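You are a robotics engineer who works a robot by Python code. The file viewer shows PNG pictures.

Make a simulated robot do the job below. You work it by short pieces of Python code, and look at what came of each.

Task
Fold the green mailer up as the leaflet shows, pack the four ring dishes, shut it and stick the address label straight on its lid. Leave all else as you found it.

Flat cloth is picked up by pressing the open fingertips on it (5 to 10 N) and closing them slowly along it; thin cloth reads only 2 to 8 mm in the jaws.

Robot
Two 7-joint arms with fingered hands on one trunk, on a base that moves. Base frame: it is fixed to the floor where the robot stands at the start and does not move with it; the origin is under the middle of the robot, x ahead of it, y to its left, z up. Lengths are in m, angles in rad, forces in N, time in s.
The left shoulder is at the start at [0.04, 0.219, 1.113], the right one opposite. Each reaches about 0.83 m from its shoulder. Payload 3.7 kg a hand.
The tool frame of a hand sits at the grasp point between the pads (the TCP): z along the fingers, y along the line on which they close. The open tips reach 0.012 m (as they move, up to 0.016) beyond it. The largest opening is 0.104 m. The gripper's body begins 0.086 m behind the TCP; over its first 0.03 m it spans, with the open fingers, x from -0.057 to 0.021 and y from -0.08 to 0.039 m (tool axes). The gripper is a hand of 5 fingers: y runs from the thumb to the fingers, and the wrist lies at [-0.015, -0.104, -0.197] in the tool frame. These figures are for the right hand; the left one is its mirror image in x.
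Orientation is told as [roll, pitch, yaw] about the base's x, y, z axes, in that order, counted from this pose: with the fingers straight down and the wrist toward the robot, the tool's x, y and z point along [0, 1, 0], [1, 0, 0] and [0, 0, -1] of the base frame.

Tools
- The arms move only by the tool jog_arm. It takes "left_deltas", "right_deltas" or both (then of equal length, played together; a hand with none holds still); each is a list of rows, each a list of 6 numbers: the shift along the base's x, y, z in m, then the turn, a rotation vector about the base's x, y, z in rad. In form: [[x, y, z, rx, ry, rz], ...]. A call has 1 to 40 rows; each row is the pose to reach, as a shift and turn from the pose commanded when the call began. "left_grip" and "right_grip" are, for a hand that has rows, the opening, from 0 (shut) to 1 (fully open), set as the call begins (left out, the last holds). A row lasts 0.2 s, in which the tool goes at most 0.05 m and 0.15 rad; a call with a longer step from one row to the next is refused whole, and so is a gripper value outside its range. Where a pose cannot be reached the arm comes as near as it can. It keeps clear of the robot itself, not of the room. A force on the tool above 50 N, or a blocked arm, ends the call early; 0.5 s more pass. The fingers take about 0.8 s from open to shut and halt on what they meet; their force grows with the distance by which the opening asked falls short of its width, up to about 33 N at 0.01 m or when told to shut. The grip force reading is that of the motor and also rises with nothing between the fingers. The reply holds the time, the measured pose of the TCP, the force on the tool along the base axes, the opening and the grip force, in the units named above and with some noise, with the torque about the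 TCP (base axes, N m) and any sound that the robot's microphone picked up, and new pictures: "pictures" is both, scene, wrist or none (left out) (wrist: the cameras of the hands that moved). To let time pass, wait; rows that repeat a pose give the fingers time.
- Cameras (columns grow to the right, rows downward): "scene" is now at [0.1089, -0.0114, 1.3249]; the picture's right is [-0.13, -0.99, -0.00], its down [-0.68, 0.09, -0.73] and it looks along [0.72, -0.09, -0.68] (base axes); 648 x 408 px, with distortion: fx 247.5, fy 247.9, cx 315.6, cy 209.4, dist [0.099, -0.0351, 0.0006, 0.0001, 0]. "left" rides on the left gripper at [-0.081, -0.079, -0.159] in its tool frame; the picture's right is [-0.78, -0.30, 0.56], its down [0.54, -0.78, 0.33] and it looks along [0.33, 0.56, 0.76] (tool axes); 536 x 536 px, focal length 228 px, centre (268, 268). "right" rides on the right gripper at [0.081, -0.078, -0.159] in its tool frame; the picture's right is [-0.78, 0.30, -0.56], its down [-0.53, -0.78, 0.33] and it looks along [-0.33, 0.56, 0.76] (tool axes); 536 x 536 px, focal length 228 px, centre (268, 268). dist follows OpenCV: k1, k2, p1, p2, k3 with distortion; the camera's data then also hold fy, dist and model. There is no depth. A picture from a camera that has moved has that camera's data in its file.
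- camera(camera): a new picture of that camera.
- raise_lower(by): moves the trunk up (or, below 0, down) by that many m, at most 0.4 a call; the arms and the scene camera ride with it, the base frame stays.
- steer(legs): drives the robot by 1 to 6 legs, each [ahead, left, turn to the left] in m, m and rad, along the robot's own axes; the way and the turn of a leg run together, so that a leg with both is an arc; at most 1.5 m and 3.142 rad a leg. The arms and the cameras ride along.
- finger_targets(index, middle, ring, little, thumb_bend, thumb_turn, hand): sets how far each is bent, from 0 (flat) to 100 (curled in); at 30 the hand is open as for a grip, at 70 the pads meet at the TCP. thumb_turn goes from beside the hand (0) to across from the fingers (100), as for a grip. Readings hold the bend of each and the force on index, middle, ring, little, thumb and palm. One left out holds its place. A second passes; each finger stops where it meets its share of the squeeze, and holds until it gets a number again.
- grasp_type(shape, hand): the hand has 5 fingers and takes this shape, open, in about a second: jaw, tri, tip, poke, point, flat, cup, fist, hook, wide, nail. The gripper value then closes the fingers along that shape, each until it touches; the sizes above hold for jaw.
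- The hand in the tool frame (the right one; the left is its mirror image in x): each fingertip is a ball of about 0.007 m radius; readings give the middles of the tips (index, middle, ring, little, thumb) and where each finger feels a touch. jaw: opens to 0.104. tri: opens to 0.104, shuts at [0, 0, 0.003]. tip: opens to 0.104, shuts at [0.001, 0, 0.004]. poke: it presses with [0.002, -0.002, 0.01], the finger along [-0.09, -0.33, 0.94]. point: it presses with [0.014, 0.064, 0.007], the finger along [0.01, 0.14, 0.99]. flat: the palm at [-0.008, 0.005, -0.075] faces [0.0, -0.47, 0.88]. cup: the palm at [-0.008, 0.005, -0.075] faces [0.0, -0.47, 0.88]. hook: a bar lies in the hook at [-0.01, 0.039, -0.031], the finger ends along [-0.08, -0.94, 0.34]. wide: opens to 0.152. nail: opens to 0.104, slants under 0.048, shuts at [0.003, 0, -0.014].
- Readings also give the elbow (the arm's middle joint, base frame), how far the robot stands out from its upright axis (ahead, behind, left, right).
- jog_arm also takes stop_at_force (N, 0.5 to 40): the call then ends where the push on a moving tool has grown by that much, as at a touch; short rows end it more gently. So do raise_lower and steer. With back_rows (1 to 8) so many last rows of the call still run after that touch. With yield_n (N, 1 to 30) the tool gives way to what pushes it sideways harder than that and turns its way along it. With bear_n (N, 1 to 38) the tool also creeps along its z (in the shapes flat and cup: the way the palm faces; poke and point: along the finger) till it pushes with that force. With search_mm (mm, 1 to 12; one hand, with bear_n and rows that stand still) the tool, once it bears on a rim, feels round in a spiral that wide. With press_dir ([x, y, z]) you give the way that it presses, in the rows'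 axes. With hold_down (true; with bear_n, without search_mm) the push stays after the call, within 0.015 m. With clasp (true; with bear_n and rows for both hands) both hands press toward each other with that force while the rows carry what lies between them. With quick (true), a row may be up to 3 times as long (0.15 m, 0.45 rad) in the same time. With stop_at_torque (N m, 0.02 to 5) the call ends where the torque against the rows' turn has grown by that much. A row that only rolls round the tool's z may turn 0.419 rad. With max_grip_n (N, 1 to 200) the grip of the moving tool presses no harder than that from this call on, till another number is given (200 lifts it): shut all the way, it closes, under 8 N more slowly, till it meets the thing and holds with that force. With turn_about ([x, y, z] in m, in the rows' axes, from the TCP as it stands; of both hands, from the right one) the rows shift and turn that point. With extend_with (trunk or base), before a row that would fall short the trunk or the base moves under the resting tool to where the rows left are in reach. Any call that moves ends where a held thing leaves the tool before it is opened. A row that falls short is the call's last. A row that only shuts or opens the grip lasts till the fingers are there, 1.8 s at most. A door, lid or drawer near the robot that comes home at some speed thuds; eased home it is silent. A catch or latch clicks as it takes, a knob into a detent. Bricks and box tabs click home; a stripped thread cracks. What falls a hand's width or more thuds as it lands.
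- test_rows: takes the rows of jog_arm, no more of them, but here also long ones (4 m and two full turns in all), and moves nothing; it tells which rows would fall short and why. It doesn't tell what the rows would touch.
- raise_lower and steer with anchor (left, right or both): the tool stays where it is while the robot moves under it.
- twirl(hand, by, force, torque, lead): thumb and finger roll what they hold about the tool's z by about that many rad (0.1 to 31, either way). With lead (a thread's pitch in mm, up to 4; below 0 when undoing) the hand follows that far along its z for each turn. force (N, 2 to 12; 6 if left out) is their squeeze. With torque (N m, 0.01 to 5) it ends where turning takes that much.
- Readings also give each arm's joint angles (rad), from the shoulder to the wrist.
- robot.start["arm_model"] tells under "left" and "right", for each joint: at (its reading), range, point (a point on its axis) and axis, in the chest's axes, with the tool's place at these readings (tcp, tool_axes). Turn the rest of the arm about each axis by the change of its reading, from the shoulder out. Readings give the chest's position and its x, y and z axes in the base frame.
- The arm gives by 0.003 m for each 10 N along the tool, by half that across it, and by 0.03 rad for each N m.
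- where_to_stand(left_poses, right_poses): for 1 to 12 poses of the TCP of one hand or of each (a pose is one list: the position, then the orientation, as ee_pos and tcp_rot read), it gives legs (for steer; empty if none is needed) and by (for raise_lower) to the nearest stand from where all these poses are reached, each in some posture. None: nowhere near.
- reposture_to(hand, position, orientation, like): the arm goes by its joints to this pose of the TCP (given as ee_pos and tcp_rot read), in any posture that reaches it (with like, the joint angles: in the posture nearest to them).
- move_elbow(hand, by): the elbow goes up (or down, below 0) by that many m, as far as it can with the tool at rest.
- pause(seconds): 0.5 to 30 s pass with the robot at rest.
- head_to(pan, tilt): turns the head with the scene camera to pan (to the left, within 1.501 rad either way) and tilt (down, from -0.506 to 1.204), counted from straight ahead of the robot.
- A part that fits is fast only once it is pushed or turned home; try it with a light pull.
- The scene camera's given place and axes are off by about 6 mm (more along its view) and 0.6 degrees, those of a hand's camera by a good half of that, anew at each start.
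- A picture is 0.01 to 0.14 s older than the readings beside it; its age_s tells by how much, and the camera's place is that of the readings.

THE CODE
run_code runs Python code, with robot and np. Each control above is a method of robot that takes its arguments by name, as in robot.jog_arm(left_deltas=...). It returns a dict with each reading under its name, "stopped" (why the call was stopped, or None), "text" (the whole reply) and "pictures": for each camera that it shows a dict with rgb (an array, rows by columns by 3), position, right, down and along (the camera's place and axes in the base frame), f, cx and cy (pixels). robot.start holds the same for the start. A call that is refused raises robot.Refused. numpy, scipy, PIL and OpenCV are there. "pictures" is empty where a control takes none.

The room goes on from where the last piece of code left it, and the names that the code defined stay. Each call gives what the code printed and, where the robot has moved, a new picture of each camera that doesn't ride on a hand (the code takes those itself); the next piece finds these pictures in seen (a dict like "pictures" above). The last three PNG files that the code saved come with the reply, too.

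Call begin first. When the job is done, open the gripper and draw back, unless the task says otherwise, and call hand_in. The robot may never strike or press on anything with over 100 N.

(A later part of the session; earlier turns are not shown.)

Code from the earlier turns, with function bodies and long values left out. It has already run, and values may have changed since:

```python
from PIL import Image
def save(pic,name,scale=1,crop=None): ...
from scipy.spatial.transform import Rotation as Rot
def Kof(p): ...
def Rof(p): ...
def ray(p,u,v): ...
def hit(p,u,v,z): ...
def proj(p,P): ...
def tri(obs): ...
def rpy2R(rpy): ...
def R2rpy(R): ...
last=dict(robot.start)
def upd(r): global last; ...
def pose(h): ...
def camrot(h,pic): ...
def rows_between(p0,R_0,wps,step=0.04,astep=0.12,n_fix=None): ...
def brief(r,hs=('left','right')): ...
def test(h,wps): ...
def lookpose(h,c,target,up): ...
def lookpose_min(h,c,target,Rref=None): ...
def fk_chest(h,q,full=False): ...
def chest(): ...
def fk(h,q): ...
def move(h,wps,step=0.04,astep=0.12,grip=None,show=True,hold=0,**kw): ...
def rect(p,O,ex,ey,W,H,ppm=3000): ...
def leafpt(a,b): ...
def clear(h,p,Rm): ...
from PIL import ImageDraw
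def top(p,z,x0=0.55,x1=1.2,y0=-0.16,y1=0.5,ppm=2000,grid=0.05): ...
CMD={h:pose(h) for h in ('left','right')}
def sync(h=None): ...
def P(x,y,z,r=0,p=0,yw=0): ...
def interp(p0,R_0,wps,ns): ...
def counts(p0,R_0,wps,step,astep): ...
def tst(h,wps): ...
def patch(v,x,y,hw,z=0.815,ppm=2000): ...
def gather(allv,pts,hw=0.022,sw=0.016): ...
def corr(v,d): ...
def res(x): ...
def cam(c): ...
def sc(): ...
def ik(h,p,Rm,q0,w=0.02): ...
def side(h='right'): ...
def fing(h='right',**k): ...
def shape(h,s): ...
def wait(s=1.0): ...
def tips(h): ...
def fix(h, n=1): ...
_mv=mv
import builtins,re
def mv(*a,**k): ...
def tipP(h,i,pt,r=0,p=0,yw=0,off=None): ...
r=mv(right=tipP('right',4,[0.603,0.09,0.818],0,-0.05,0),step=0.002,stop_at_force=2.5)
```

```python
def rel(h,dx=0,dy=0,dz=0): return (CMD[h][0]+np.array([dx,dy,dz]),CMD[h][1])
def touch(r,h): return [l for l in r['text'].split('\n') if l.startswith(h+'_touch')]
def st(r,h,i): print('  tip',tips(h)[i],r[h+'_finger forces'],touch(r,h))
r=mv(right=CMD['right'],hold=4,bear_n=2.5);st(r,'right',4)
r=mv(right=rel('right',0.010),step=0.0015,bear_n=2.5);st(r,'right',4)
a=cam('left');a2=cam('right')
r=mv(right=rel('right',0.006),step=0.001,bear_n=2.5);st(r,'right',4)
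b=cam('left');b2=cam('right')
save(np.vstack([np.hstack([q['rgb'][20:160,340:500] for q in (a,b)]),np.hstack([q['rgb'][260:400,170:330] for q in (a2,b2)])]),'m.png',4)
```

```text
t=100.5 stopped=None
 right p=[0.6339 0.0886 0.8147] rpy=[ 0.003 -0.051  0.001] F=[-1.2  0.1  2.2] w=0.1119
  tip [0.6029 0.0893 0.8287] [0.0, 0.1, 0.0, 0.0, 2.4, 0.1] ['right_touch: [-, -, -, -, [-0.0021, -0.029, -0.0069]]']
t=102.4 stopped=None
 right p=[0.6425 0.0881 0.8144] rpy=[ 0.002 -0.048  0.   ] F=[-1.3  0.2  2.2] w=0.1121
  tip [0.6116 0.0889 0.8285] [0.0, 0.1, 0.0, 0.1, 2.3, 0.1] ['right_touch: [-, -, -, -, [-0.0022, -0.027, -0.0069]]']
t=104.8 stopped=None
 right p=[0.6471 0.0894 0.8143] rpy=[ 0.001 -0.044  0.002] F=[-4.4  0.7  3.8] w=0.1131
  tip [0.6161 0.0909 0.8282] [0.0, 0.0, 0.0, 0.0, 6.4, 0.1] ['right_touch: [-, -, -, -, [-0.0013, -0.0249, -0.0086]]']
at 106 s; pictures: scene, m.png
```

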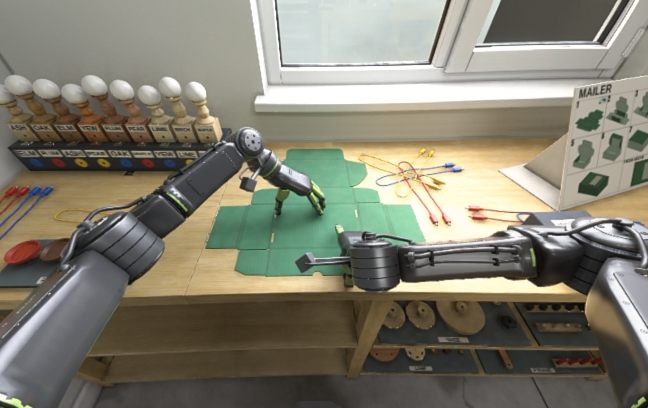

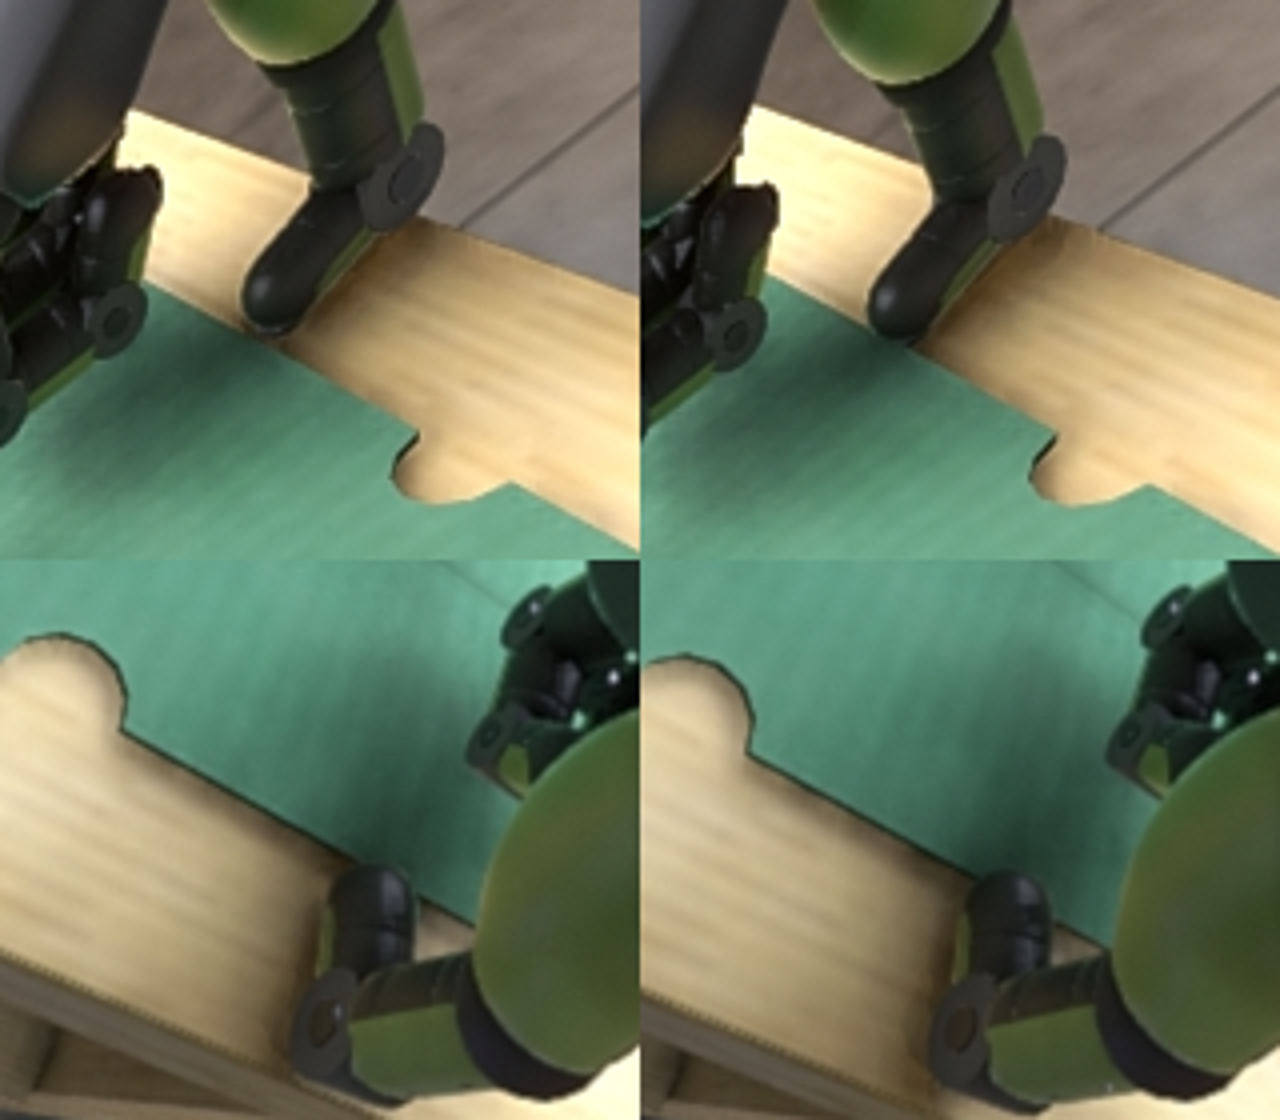

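```python
r=mv(right=[rel('right',0.001,0,0.002),rel('right',0.002,0,0.009)],step=0.001,hold=2);st(r,'right',4)
b=cam('left');b2=cam('right')
save(np.hstack([b['rgb'][20:160,340:500],b2['rgb'][260:400,170:330]]),'m.png',4)
```

```text
t=110.3 stopped=None
 right p=[0.65   0.0879 0.8226] rpy=[ 0.    -0.047  0.   ] F=[-1.8  0.3 -0.6] w=0.1136
  tip [0.6185 0.0894 0.834 ] [0.0, 0.0, 0.1, 0.0, 2.9, 0.0] ['right_touch: [-, -, -, -, [-0.0021, -0.0261, -0.0064]]']
at 111 s; pictures: scene, m.png
```

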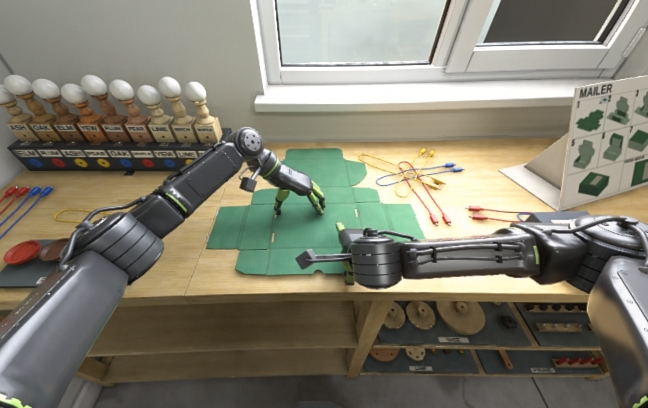

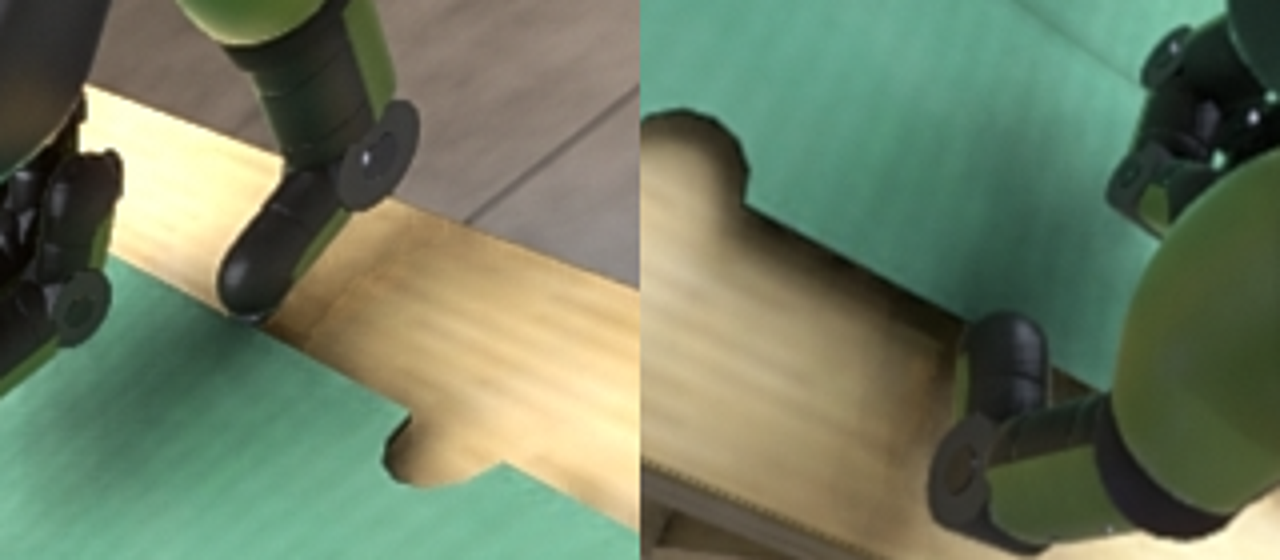

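```python
def Ry(a): return Rot.from_rotvec([0,a,0]).as_matrix()
def Rx(a): return Rot.from_rotvec([a,0,0]).as_matrix()
def Rz(a): return Rot.from_rotvec([0,0,a]).as_matrix()
p0,Rm0=CMD['right'];cp=np.array([-0.0021,-0.0261,-0.0064]);c0=p0+Rm0@cp;hinge=np.array([0.696,c0[1],0.821]);print(c0)
wps=[]
for a in np.linspace(0.03,0.36,12):
    c=hinge+Ry(a)@(c0-hinge);Rm=Ry(a*0.5)@Rm0;wps.append((c-Rm@cp,Rm))
r=mv(right=wps,hold=3);st(r,'right',4);print(tips('right'),r['left_contact_force'],r['left_finger forces'])
save(np.hstack([cam('left')['rgb'],cam('right')['rgb']]),'m.png',1.5)
```

```text
[0.6227 0.0872 0.8285]
t=116.5 stopped=None
 right p=[0.657  0.0893 0.8426] rpy=[0.    0.127 0.001] F=[-0.2  0.3  0.3] w=0.1123
  tip [0.6284 0.09   0.8614] [0.0, 0.0, 0.0, 0.0, 0.0, 0.0] []
[[0.7553 0.102  0.8544]
 [0.6597 0.0806 0.8893]
 [0.6567 0.064  0.8981]
 [0.6573 0.0523 0.9051]
 [0.6284 0.09   0.8614]] [1.4, 2.3, 9.0] [0.0, 6.9, 0.0, 0.1, 3.1, 0.0]
at 117 s; pictures: scene, m.png
```

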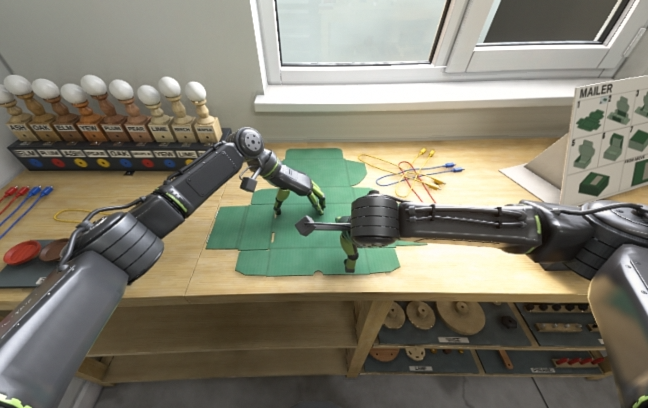

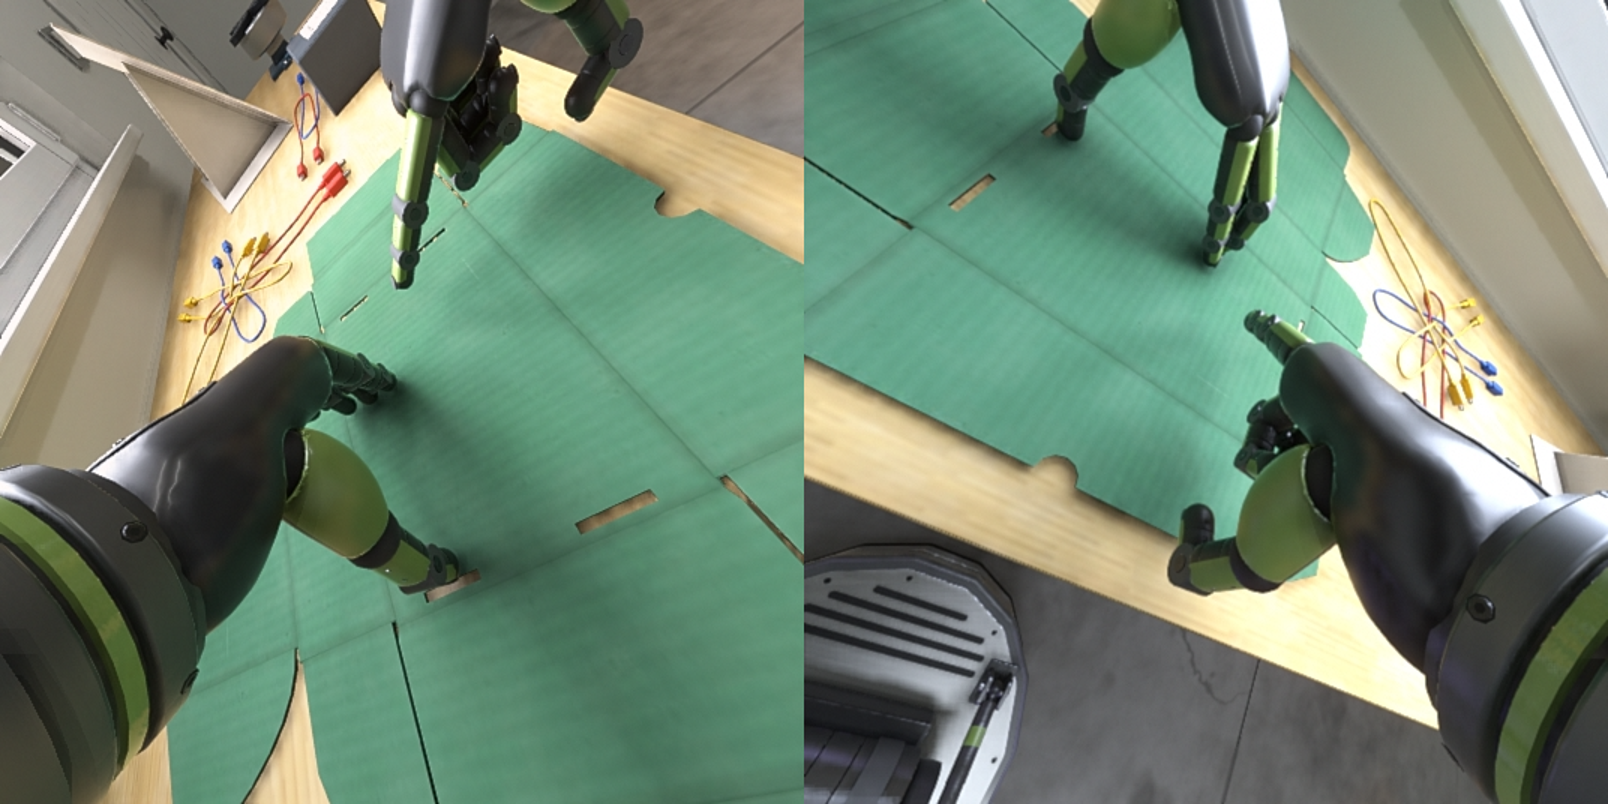

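```python
ZB=0.8215
BOX=dict(x=0.7718,y=0.1568,yaw=0.01,z=ZB,F=0,B=0,eFL=0,eFR=0,eBL=0,eBR=0,lid=0,dL=0,dR=0,tuck=0,sL=0,sR=0,aL=0,aR=0,bL=0,bR=0)
def TT(Rm,p):
    T=np.eye(4);T[:3,:3]=Rm;T[:3,3]=p;return T
def child(T,o,outang,fold):
    # panel frame: x away from the hinge, y along the hinge, z = inner face normal
    return T@TT(Rz(outang)@Ry(-np.radians(fold)),[o[0],o[1],0])
def panels(B):
    T0=TT(Rz(B['yaw']),[B['x'],B['y'],B['z']]);o={}
    o['base']=(T0,[(-.077,-.118),(.077,-.118),(.077,.118),(-.077,.118)])
    hw=.1152;H=.073
    TF=child(T0,(-.077,0),np.pi,B['F']);o['F']=(TF,[(0,-hw),(H,-hw),(H,-.011),(H-.008,-.008),(H-.011,0),(H-.008,.008),(H,.011),(H,hw),(0,hw)])
    TB=child(T0,(.077,0),0,B['B']);o['B']=(TB,[(0,-hw),(H,-hw),(H,hw),(0,hw)])
    ear=[(0,.003),(.072,.003),(.072,.055),(.048,.068),(0,.071)]
    for nm,Tw,s in (('eFR',TF,1),('eFL',TF,-1),('eBL',TB,1),('eBR',TB,-1)):
        o[nm]=(child(Tw,(0,s*hw),s*np.pi/2,B[nm]),[(a,-s*b) for a,b in ear])
    TL=child(TB,(H,0),0,B['lid']);o['lid']=(TL,[(0,-.1072),(.15,-.1072),(.15,.1072),(0,.1072)])
    df=[(0,.002),(.015,.006),(.034,.02),(.05,.042),(.064,.066),(.064,.12),(0,.143)]
    for nm,s in (('dL',1),('dR',-1)): o[nm]=(child(TL,(0,s*.1072),s*np.pi/2,B[nm]),[(a,-s*b) for a,b in df])
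    o['tuck']=(child(TL,(.15,0),0,B['tuck']),[(0,-.1025),(.05,-.1025),(.062,-.097),(.067,-.085),(.067,.085),(.062,.097),(.05,.1025),(0,.1025)])
    for k,s in (('L',1),('R',-1)):
        T1=child(T0,(0,s*.118),s*np.pi/2,B['s'+k]);o['s'+k]=(T1,[(0,-.077),(.074,-.077),(.074,.077),(0,.077)])
        T2=child(T1,(.074,0),0,B['a'+k]);o['a'+k]=(T2,[(0,-.074),(.0075,-.074),(.0075,.074),(0,.074)])
        T3=child(T2,(.0075,0),0,B['b'+k]);o['b'+k]=(T3,[(0,-.0735),(.0705,-.071),(.0705,.071),(0,.0735)])
        for j,xx in enumerate((-.04,.04)): o['slot%s%d'%(k,j)]=(T0,[(xx-.016,s*.1094),(xx+.016,s*.1094),(xx+.016,s*.115),(xx-.016,s*.115)])
    return o
def ppt(nm,a,b,c=0,B=None):
    T=panels(B or BOX)[nm][0];return (T@np.array([a,b,c,1]))[:3]
def overlay(pic,B=None,scale=2,crop=None,only=None,pts=None):
    B=B or BOX;a=pic['rgb'];crop=crop or (0,0,a.shape[1],a.shape[0])
    im=Image.fromarray(np.asarray(a[crop[1]:crop[3],crop[0]:crop[2]]).astype(np.uint8));im=im.resize((int(im.width*scale),int(im.height*scale)),Image.BICUBIC);d=ImageDraw.Draw(im)
    def pj(Q):
        c=(Q-pic['position'])@Rof(pic);ok=(c[:,2]>0.02)&((c[:,0]**2+c[:,1]**2)/c[:,2]**2<3.0)
        return (proj(pic,Q)+0.5-np.array(crop[:2]))*scale,ok
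    for nm,(T,poly) in panels(B).items():
        if only is not None and nm not in only: continue
        poly=np.array(poly+[poly[0]]);Q=[]
        for i in range(len(poly)-1):
            n=max(1,int(np.linalg.norm(poly[i+1]-poly[i])/0.004))
            Q+=[poly[i]+(poly[i+1]-poly[i])*k/n for k in range(n)]
        Q=np.c_[np.array(Q),np.zeros(len(Q))]@T[:3,:3].T+T[:3,3];uv,ok=pj(Q)
        for (u,v),k in zip(uv,ok):
            if k: d.rectangle([u-.5,v-.5,u+.5,v+.5],fill=(255,0,0))
    if pts is not None:
        uv,ok=pj(np.atleast_2d(pts))
        for (u,v),k in zip(uv,ok):
            if k: d.ellipse([u-3,v-3,u+3,v+3],outline=(0,0,255))
    return np.array(im)
def look(which='lr',ov=True,scale=2,**k):
    global cl,cr,cs
    if 'l' in which: cl=cam('left');save(overlay(cl,scale=scale,only=None if ov else [],**k),'l1.png')
    if 'r' in which: cr=cam('right');save(overlay(cr,scale=scale,only=None if ov else [],**k),'r1.png')
    if 's' in which: cs=cam('scene');save(overlay(cs,scale=4,crop=(150,60,490,330),only=None if ov else [],**k),'s1.png')
look('lrs')
```

```text
at 121 s; pictures: l1.png, r1.png, s1.png
```

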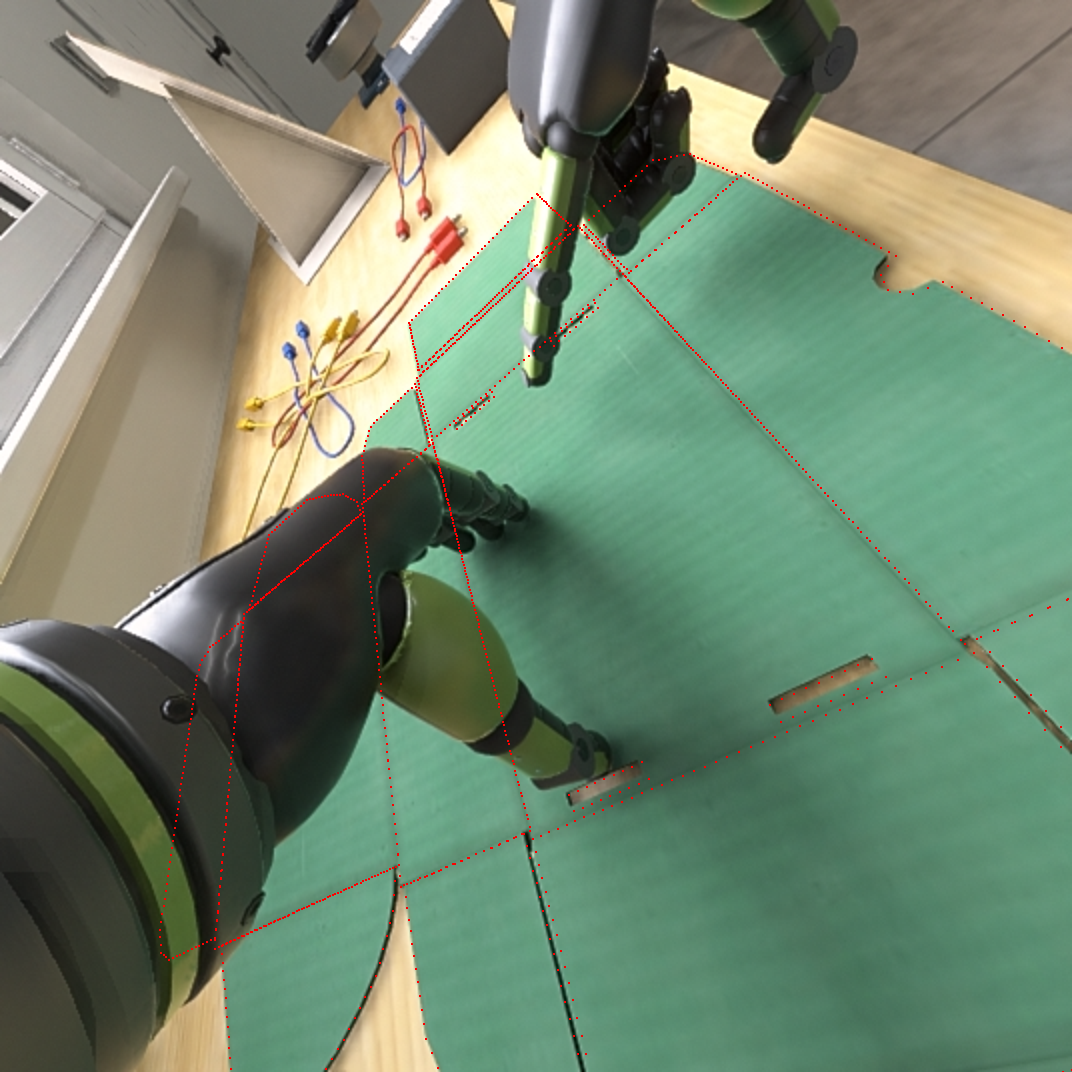

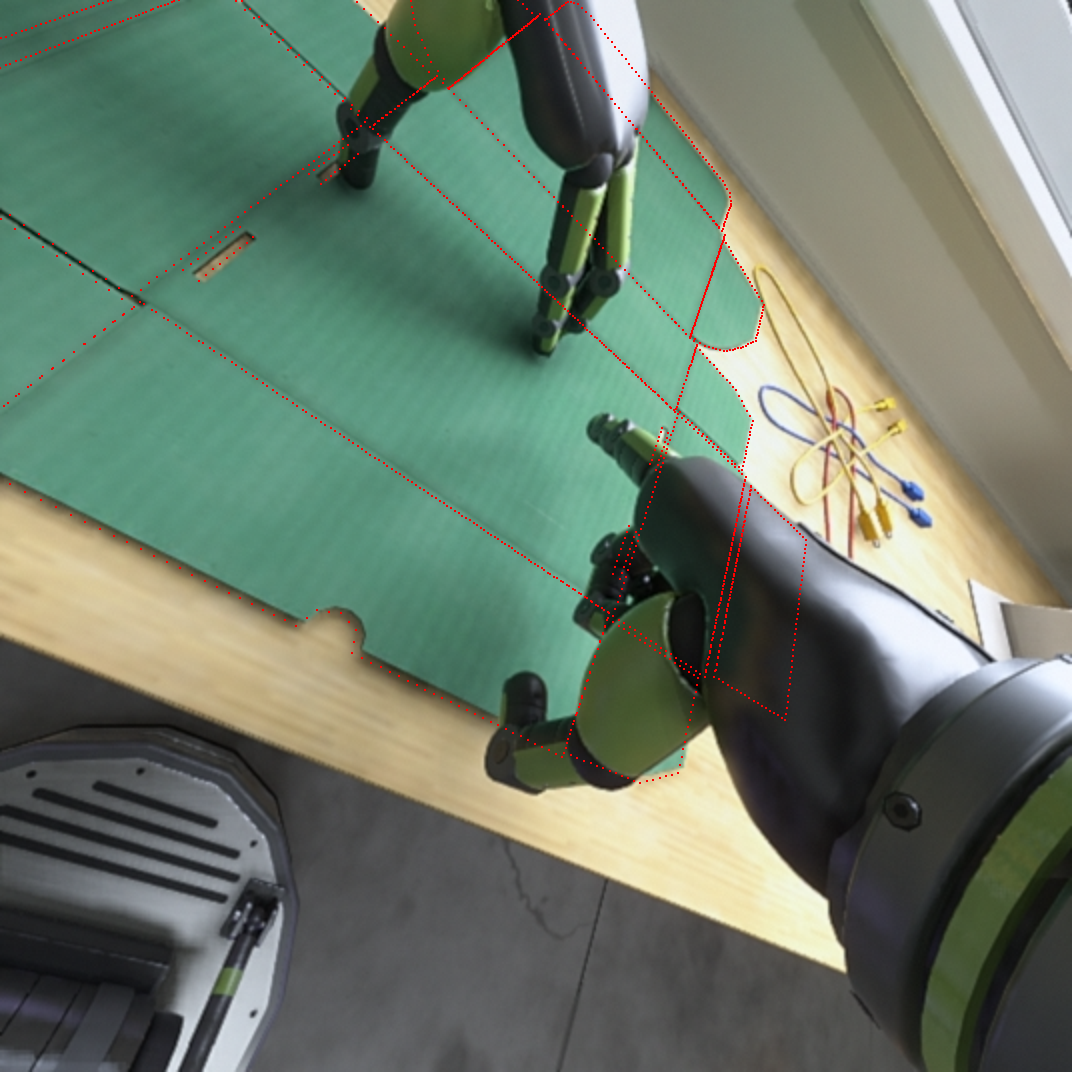

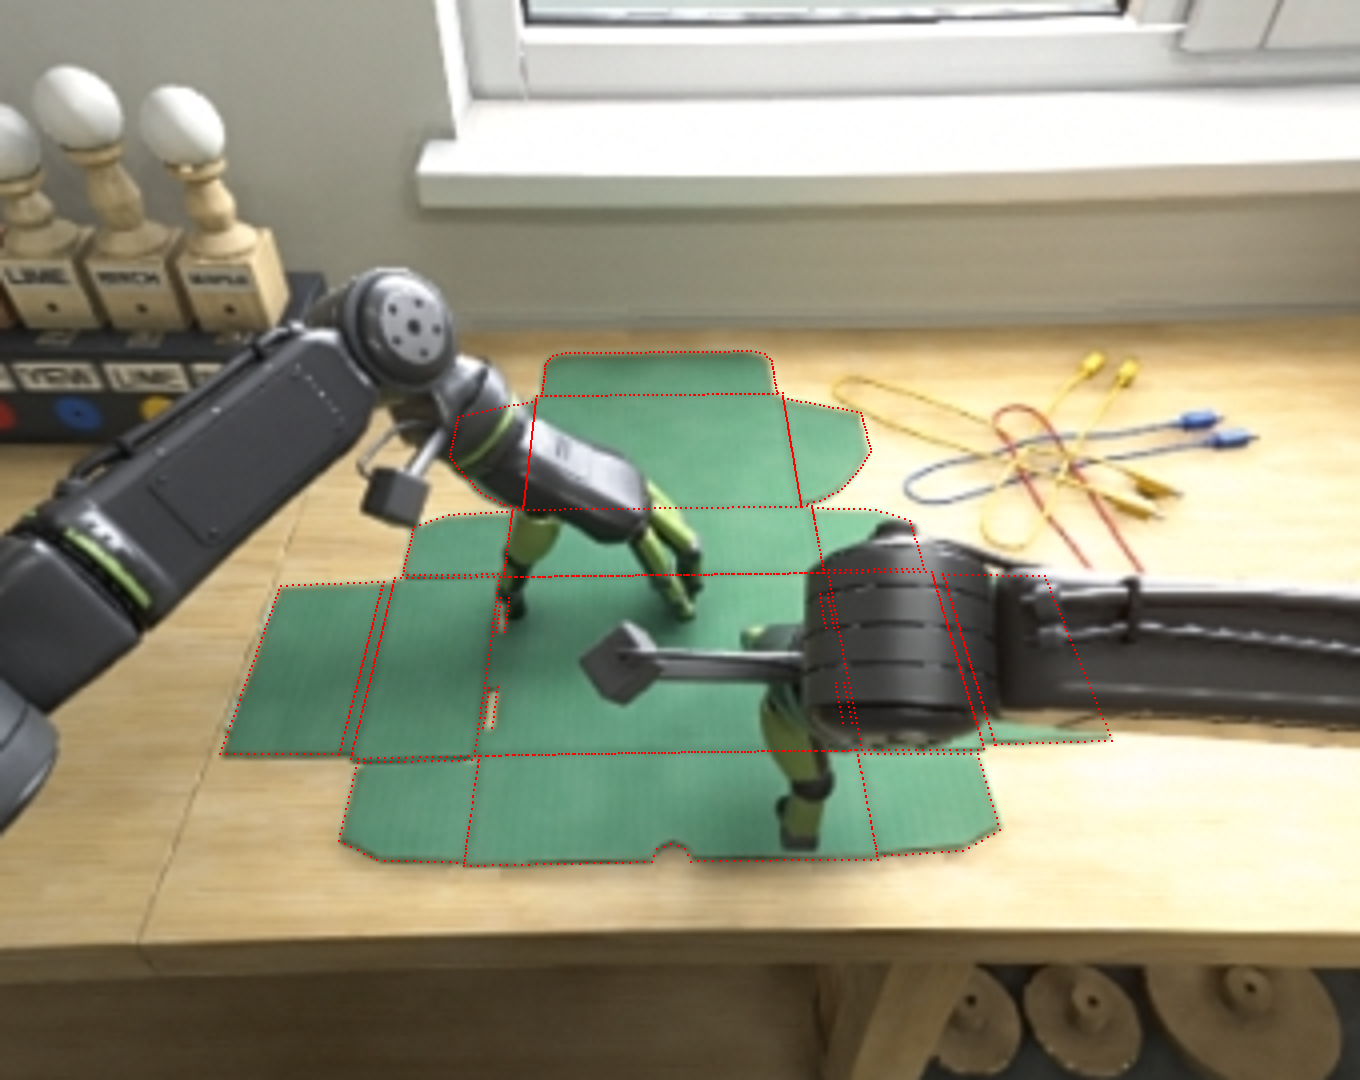

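```python
mv(right=rel('right',-0.02,0,0.025))
fing('right',index=100);wait(2);print(last['right_fingertips'])
mv(right=tipP('right',4,[0.606,0.09,0.836],0,-0.05,0),step=0.02,hold=1)
r=mv(right=tipP('right',4,[0.606,0.09,0.822],0,-0.05,0),step=0.002,stop_at_force=2.5,show=False)
r=mv(right=CMD['right'],hold=3,bear_n=2.5);st(r,'right',4)
def tipto(h,i,xyz):
    t=tips(h)[i];return (CMD[h][0]+np.array([0 if a is None else a-b for a,b in zip(xyz,t)]),CMD[h][1])
r=mv(right=tipto('right',4,[0.6195,None,None]),step=0.001,bear_n=2.5);st(r,'right',4)
r=mv(right=rel('right',0,0,0.008),step=0.001,bear_n=4,press_dir=[1,0,0],hold=2);st(r,'right',4)
save(np.hstack([cam('left')['rgb'][0:200,320:520],cam('right')['rgb'][220:420,150:350]]),'m.png',3.5)
```

```text
t=124.5 stopped=None
 right p=[0.6363 0.0893 0.8681] rpy=[0.    0.127 0.   ] F=[-0.1 -0.3  0.8] w=0.1123
right [[0.0118, 0.0419, 0.0053], [-0.0087, -0.0033, -0.0467], [-0.0253, -0.0074, -0.055], [-0.037, -0.0077, -0.062], [0.0007, -0.0307, -0.015]] [42.0, 93.0, 95.0, 96.0, 40.0, 100.0] [0.0, 0.1, 0.1, 0.0, 0.0, 0.0]
[[0.004, -0.0178, -0.0328], [-0.0087, -0.0033, -0.0467], [-0.0253, -0.0074, -0.055], [-0.037, -0.0077, -0.062], [0.0007, -0.0307, -0.015]]
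t=129.8 stopped=None
 right p=[0.6396 0.0903 0.8216] rpy=[-0.001 -0.054  0.001] F=[0.4 0.5 0.9] w=0.0335
t=132.9 stopped=None
 right p=[0.6404 0.0888 0.8144] rpy=[-0.001 -0.053  0.   ] F=[-0.5 -1.1  1.4] w=0.0346
  tip [0.6089 0.0895 0.8278] [0.0, 0.1, 0.0, 0.1, 2.3, 0.0] ['right_touch: [-, -, -, -, [-0.0024, -0.0287, -0.0067]]']
t=135.8 stopped=None
 right p=[0.6481 0.0896 0.8144] rpy=[-0.002 -0.053  0.002] F=[-4.3  0.3  2.8] w=0.0349
  tip [0.6163 0.0908 0.8279] [0.1, 0.0, 0.0, 0.0, 5.6, 0.0] ['right_touch: [-, -, -, -, [-0.0015, -0.0241, -0.0075]]']
t=138.3 stopped=None
 right p=[0.6508 0.0885 0.8218] rpy=[-0.002 -0.053  0.   ] F=[-3.8  0.3 -0.2] w=0.0358
  tip [0.6196 0.0896 0.8345] [0.1, 0.0, 0.0, 0.1, 3.8, 0.0] ['right_touch: [-, -, -, -, [-0.0009, -0.0256, -0.0062]]']
at 139 s; pictures: scene, m.png
```

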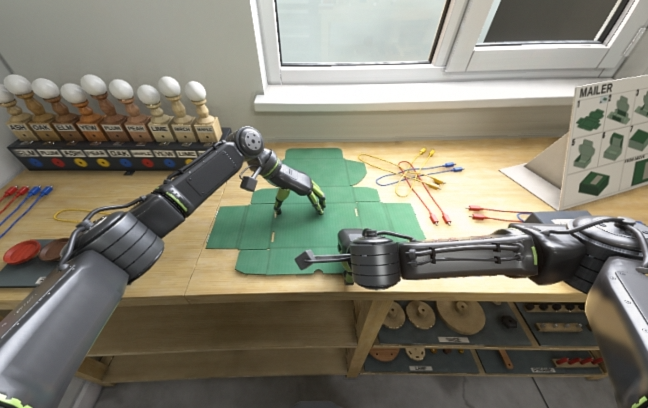

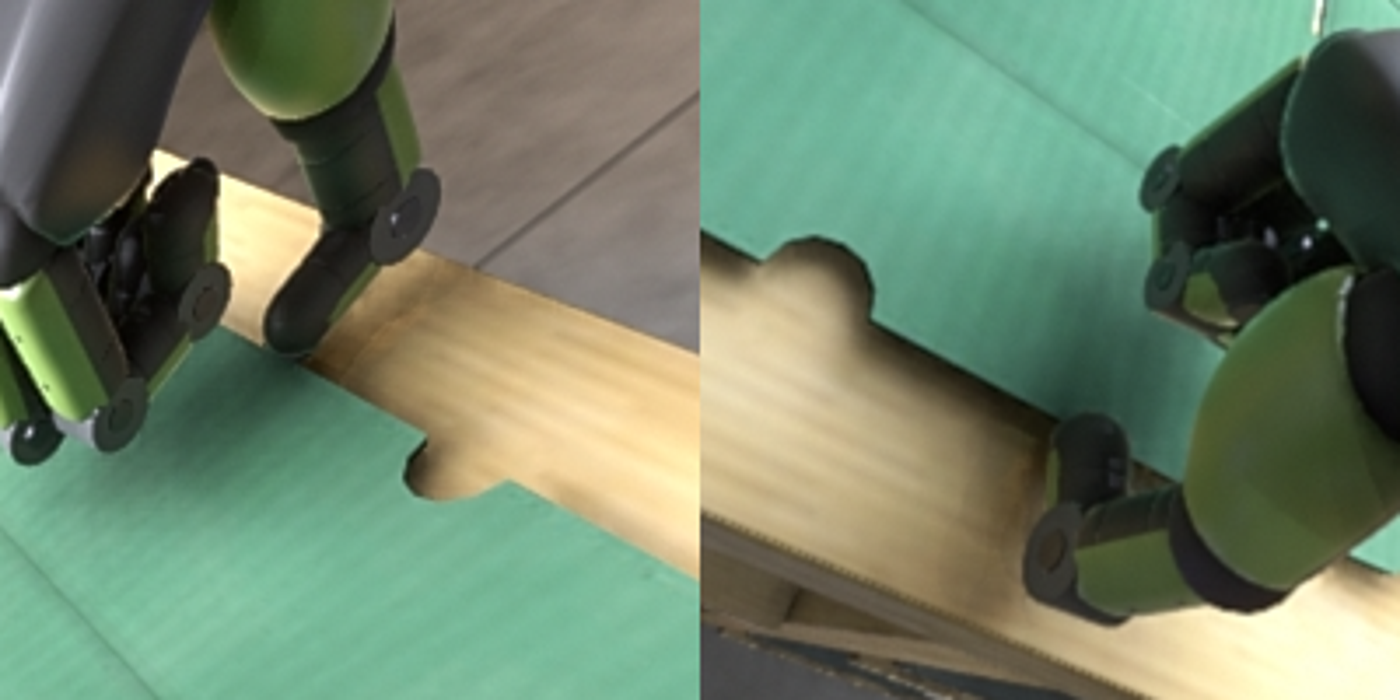

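```python
def edge_arc(h,cp,hinge,axis,da,nsteps,force=4.5,follow=1.0,sub=4,fi=4):
    axis=np.array(axis,float)
    for k in range(nsteps):
        p0,Rm0=CMD[h];c0=p0+Rm0@cp;hg=np.array(hinge)+axis*((c0-hinge)@axis);wps=[]
        for a in np.linspace(0,da,sub+1)[1:]:
            c=hg+Rot.from_rotvec(axis*a).apply(c0-hg);Rm=Rot.from_rotvec(axis*a*follow).as_matrix()@Rm0;wps.append((c-Rm@cp,Rm))
        d=hg-(c0+c)/2;d/=np.linalg.norm(d)
        r=mv(**{h:wps},bear_n=force,press_dir=[float(x) for x in d],hold=2,show=False)
        p,Rm=pose(h);c=p+Rm@cp;v=c-hg;F=np.array(r[h+'_contact_force']);t=np.cross(axis,v)/np.linalg.norm(v)
        print('ang %.1f rad %.4f Frad %.1f Ftan %.1f'%(np.degrees(np.arctan2(v[2],np.hypot(*v[:2]))),np.linalg.norm(v),F@v/np.linalg.norm(v),F@t),r[h+'_finger forces'],touch(r,h),r['stopped'])
        if r[h+'_finger forces'][fi]<1: print('lost');return False
    return True
cp=np.array([-0.001,-0.0256,-0.0062])
edge_arc('right',cp,[0.698,0.09,0.821],[0,1,0],0.08,5,follow=0.8)
save(np.hstack([cam('left')['rgb'],cam('right')['rgb']]),'m.png',1.5)
```

```text
ang 8.9 rad 0.0689 Frad -0.8 Ftan 0.0 [0.0, 0.0, 0.1, 0.0, 0.0, 0.0] [] None
lost
at 144 s; pictures: scene, m.png
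```

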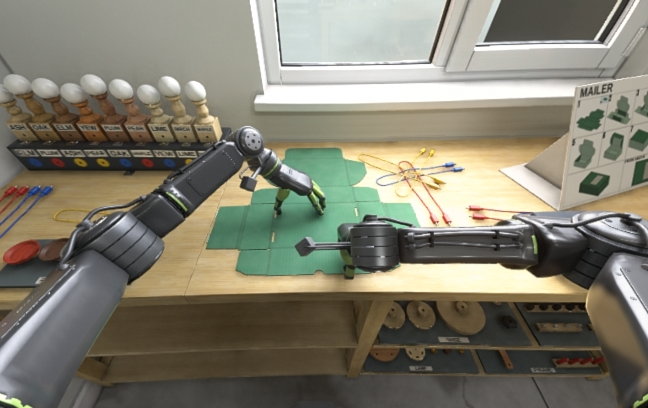

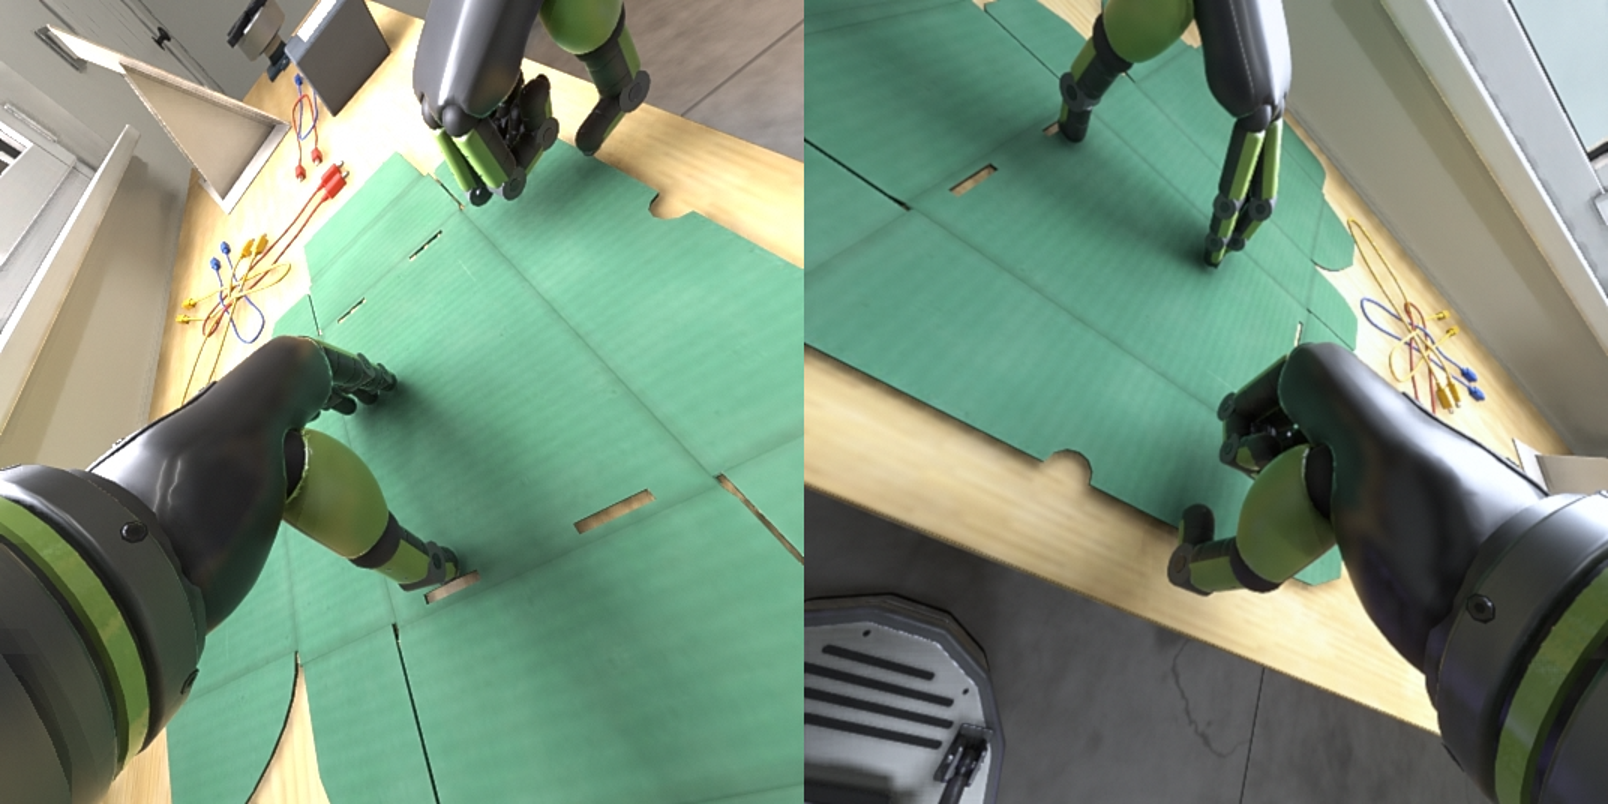

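```python
mv(right=rel('right',-0.02,0,0.008),show=False)
pt=0.2
mv(right=tipP('right',4,[0.604,0.09,0.838],0,pt,0),step=0.02,hold=1)
r=mv(right=tipP('right',4,[0.604,0.09,0.822],0,pt,0),step=0.002,stop_at_force=2.5,show=False)
r=mv(right=CMD['right'],hold=4,bear_n=4,press_dir=[0,0,-1]);st(r,'right',4)
for x in (0.613,0.618,0.621):
    r=mv(right=tipto('right',4,[x,None,None]),step=0.001,bear_n=4,press_dir=[0,0,-1],hold=1);st(r,'right',4)
save(np.hstack([cam('left')['rgb'][0:200,320:520],cam('right')['rgb'][220:420,150:350]]),'m.png',3.5)
```

```text
t=147.3 stopped=None
 right p=[0.6316 0.089  0.8192] rpy=[-0.001  0.199  0.   ] F=[-0.3  0.2  0.2] w=0.0348
t=150.9 stopped=None
 right p=[0.6318 0.0885 0.8076] rpy=[0.001 0.198 0.   ] F=[-0.2 -0.6  3.9] w=0.0346
  tip [0.605  0.0895 0.8281] [0.1, 0.4, 0.1, 0.0, 3.6, 0.0] ['right_touch: [-, [-0.012, 0.0331, -0.0217], -, -, [-0.0023, -0.0242, -0.007]]']
t=153.3 stopped=None
 right p=[0.6381 0.0897 0.809 ] rpy=[-0.001  0.199  0.   ] F=[-1.  -0.7  2.8] w=0.0347
  tip [0.6113 0.0907 0.8295] [0.0, 0.3, 0.0, 0.0, 2.7, 0.1] ['right_touch: [-, -, -, -, [-0.0018, -0.0254, -0.0071]]']
t=155.4 stopped=None
 right p=[0.6454 0.0887 0.8078] rpy=[0.001 0.199 0.   ] F=[-2.5 -0.1  5.1] w=0.0351
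  tip [0.6186 0.0897 0.8283] [0.1, 0.1, 0.0, 0.0, 5.1, 0.0] ['right_touch: [-, -, -, -, [-0.0024, -0.0248, -0.0072]]']
t=156.8 stopped=None
 right p=[0.6484 0.0892 0.8093] rpy=[0.001 0.199 0.002] F=[-4.1  0.2  4.7] w=0.0352
  tip [0.6207 0.0896 0.8302] [0.1, 0.0, 0.0, 0.1, 5.0, 0.0] ['right_touch: [-, -, -, -, [-0.0006, -0.0249, -0.0087]]']
at 158 s; pictures: scene, m.png
```

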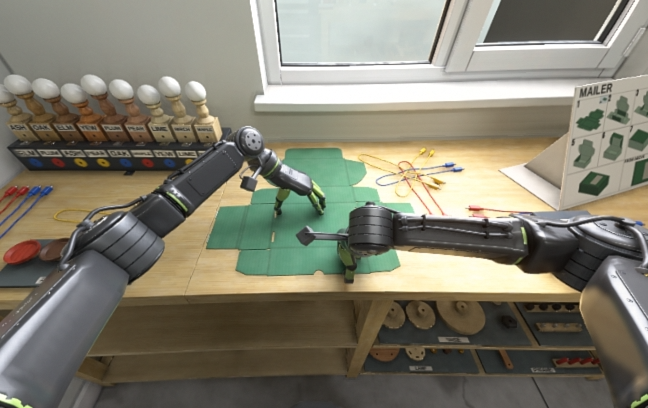

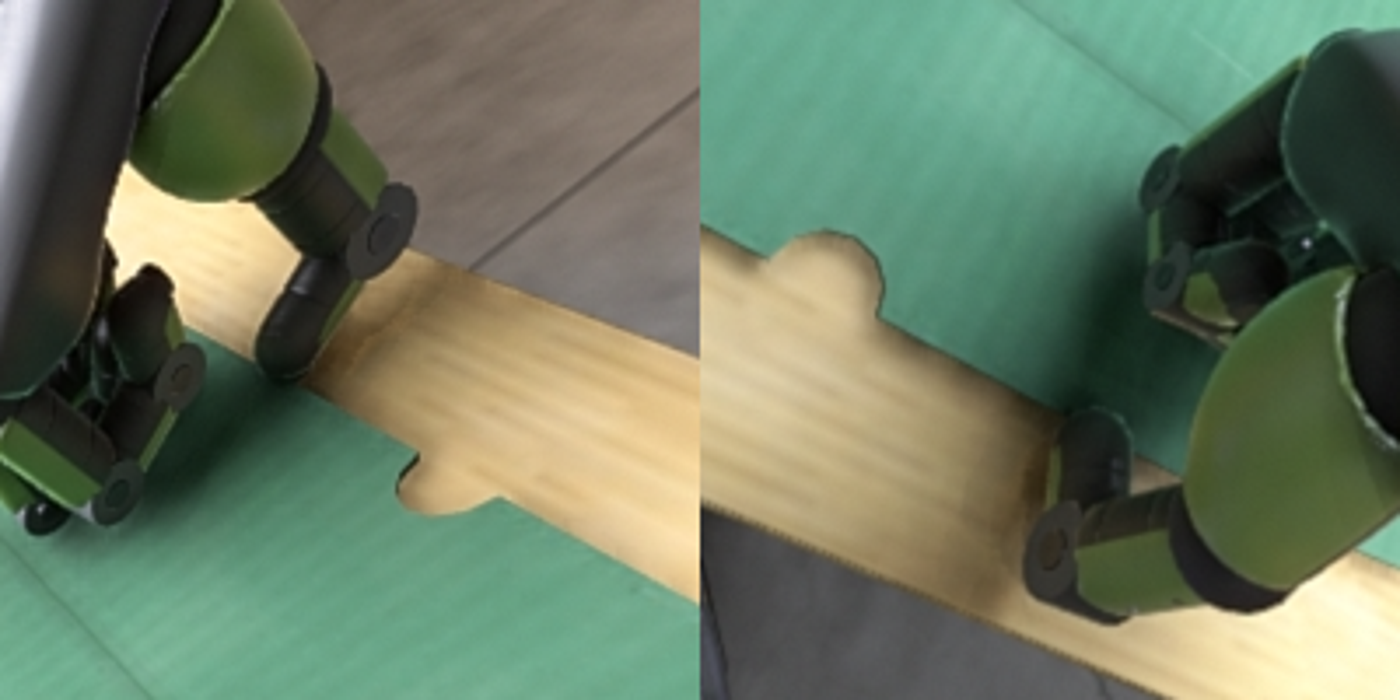

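```python
mv(right=[rel('right',-0.012,0,0.003),rel('right',-0.02,0,0.08),P(0.60,-0.08,0.98)],show=False)
shape('right','jaw')
sync('left')
r=mv(left=rel('left',-0.078,0.008,0),step=0.004,bear_n=7,hold=2);st(r,'left',4)
BOX['x']=0.774-0.078;BOX['y']=0.1568+0.008
r=upd(robot.steer(legs=[[-0.10,0,0]],anchor='left'));brief(r);print(r['robot x, y, heading']);sync()
look('ls')
```

```text
right jaw [[0.0062, 0.0535, 0.0035], [-0.0108, 0.0545, 0.0048], [-0.0285, 0.0521, 0.0006], [-0.0436, 0.0491, -0.0151], [0.0002, -0.058, 0.0019]] [33.0, 34.0, 35.0, 39.0, 34.0, 99.0]
t=167.8 stopped=None
 left p=[0.7284 0.2083 0.8325] rpy=[-0.002 -0.026 -1.569] F=[ 2.2 -1.   7. ] w=0.0920
  tip [0.7267 0.2624 0.8296] [0.1, 5.0, 0.0, 0.1, 2.9, 0.1] ['left_touch: [-, [0.0099, 0.063, 0.0107], -, -, [-0.0041, -0.0581, 0.0084]]']
t=170.6 stopped=None
 left p=[0.7286 0.208  0.8327] rpy=[-0.008 -0.029 -1.573] F=[-1.4 -2.7  6.6] w=0.0930
 right p=[ 0.501  -0.0779  0.9796] rpy=[0.001 0.004 0.003] F=[0.  0.1 0.5] w=0.0973
[0.1298, 0.1631, -0.001]
at 172 s; pictures: scene, l1.png, s1.png
```

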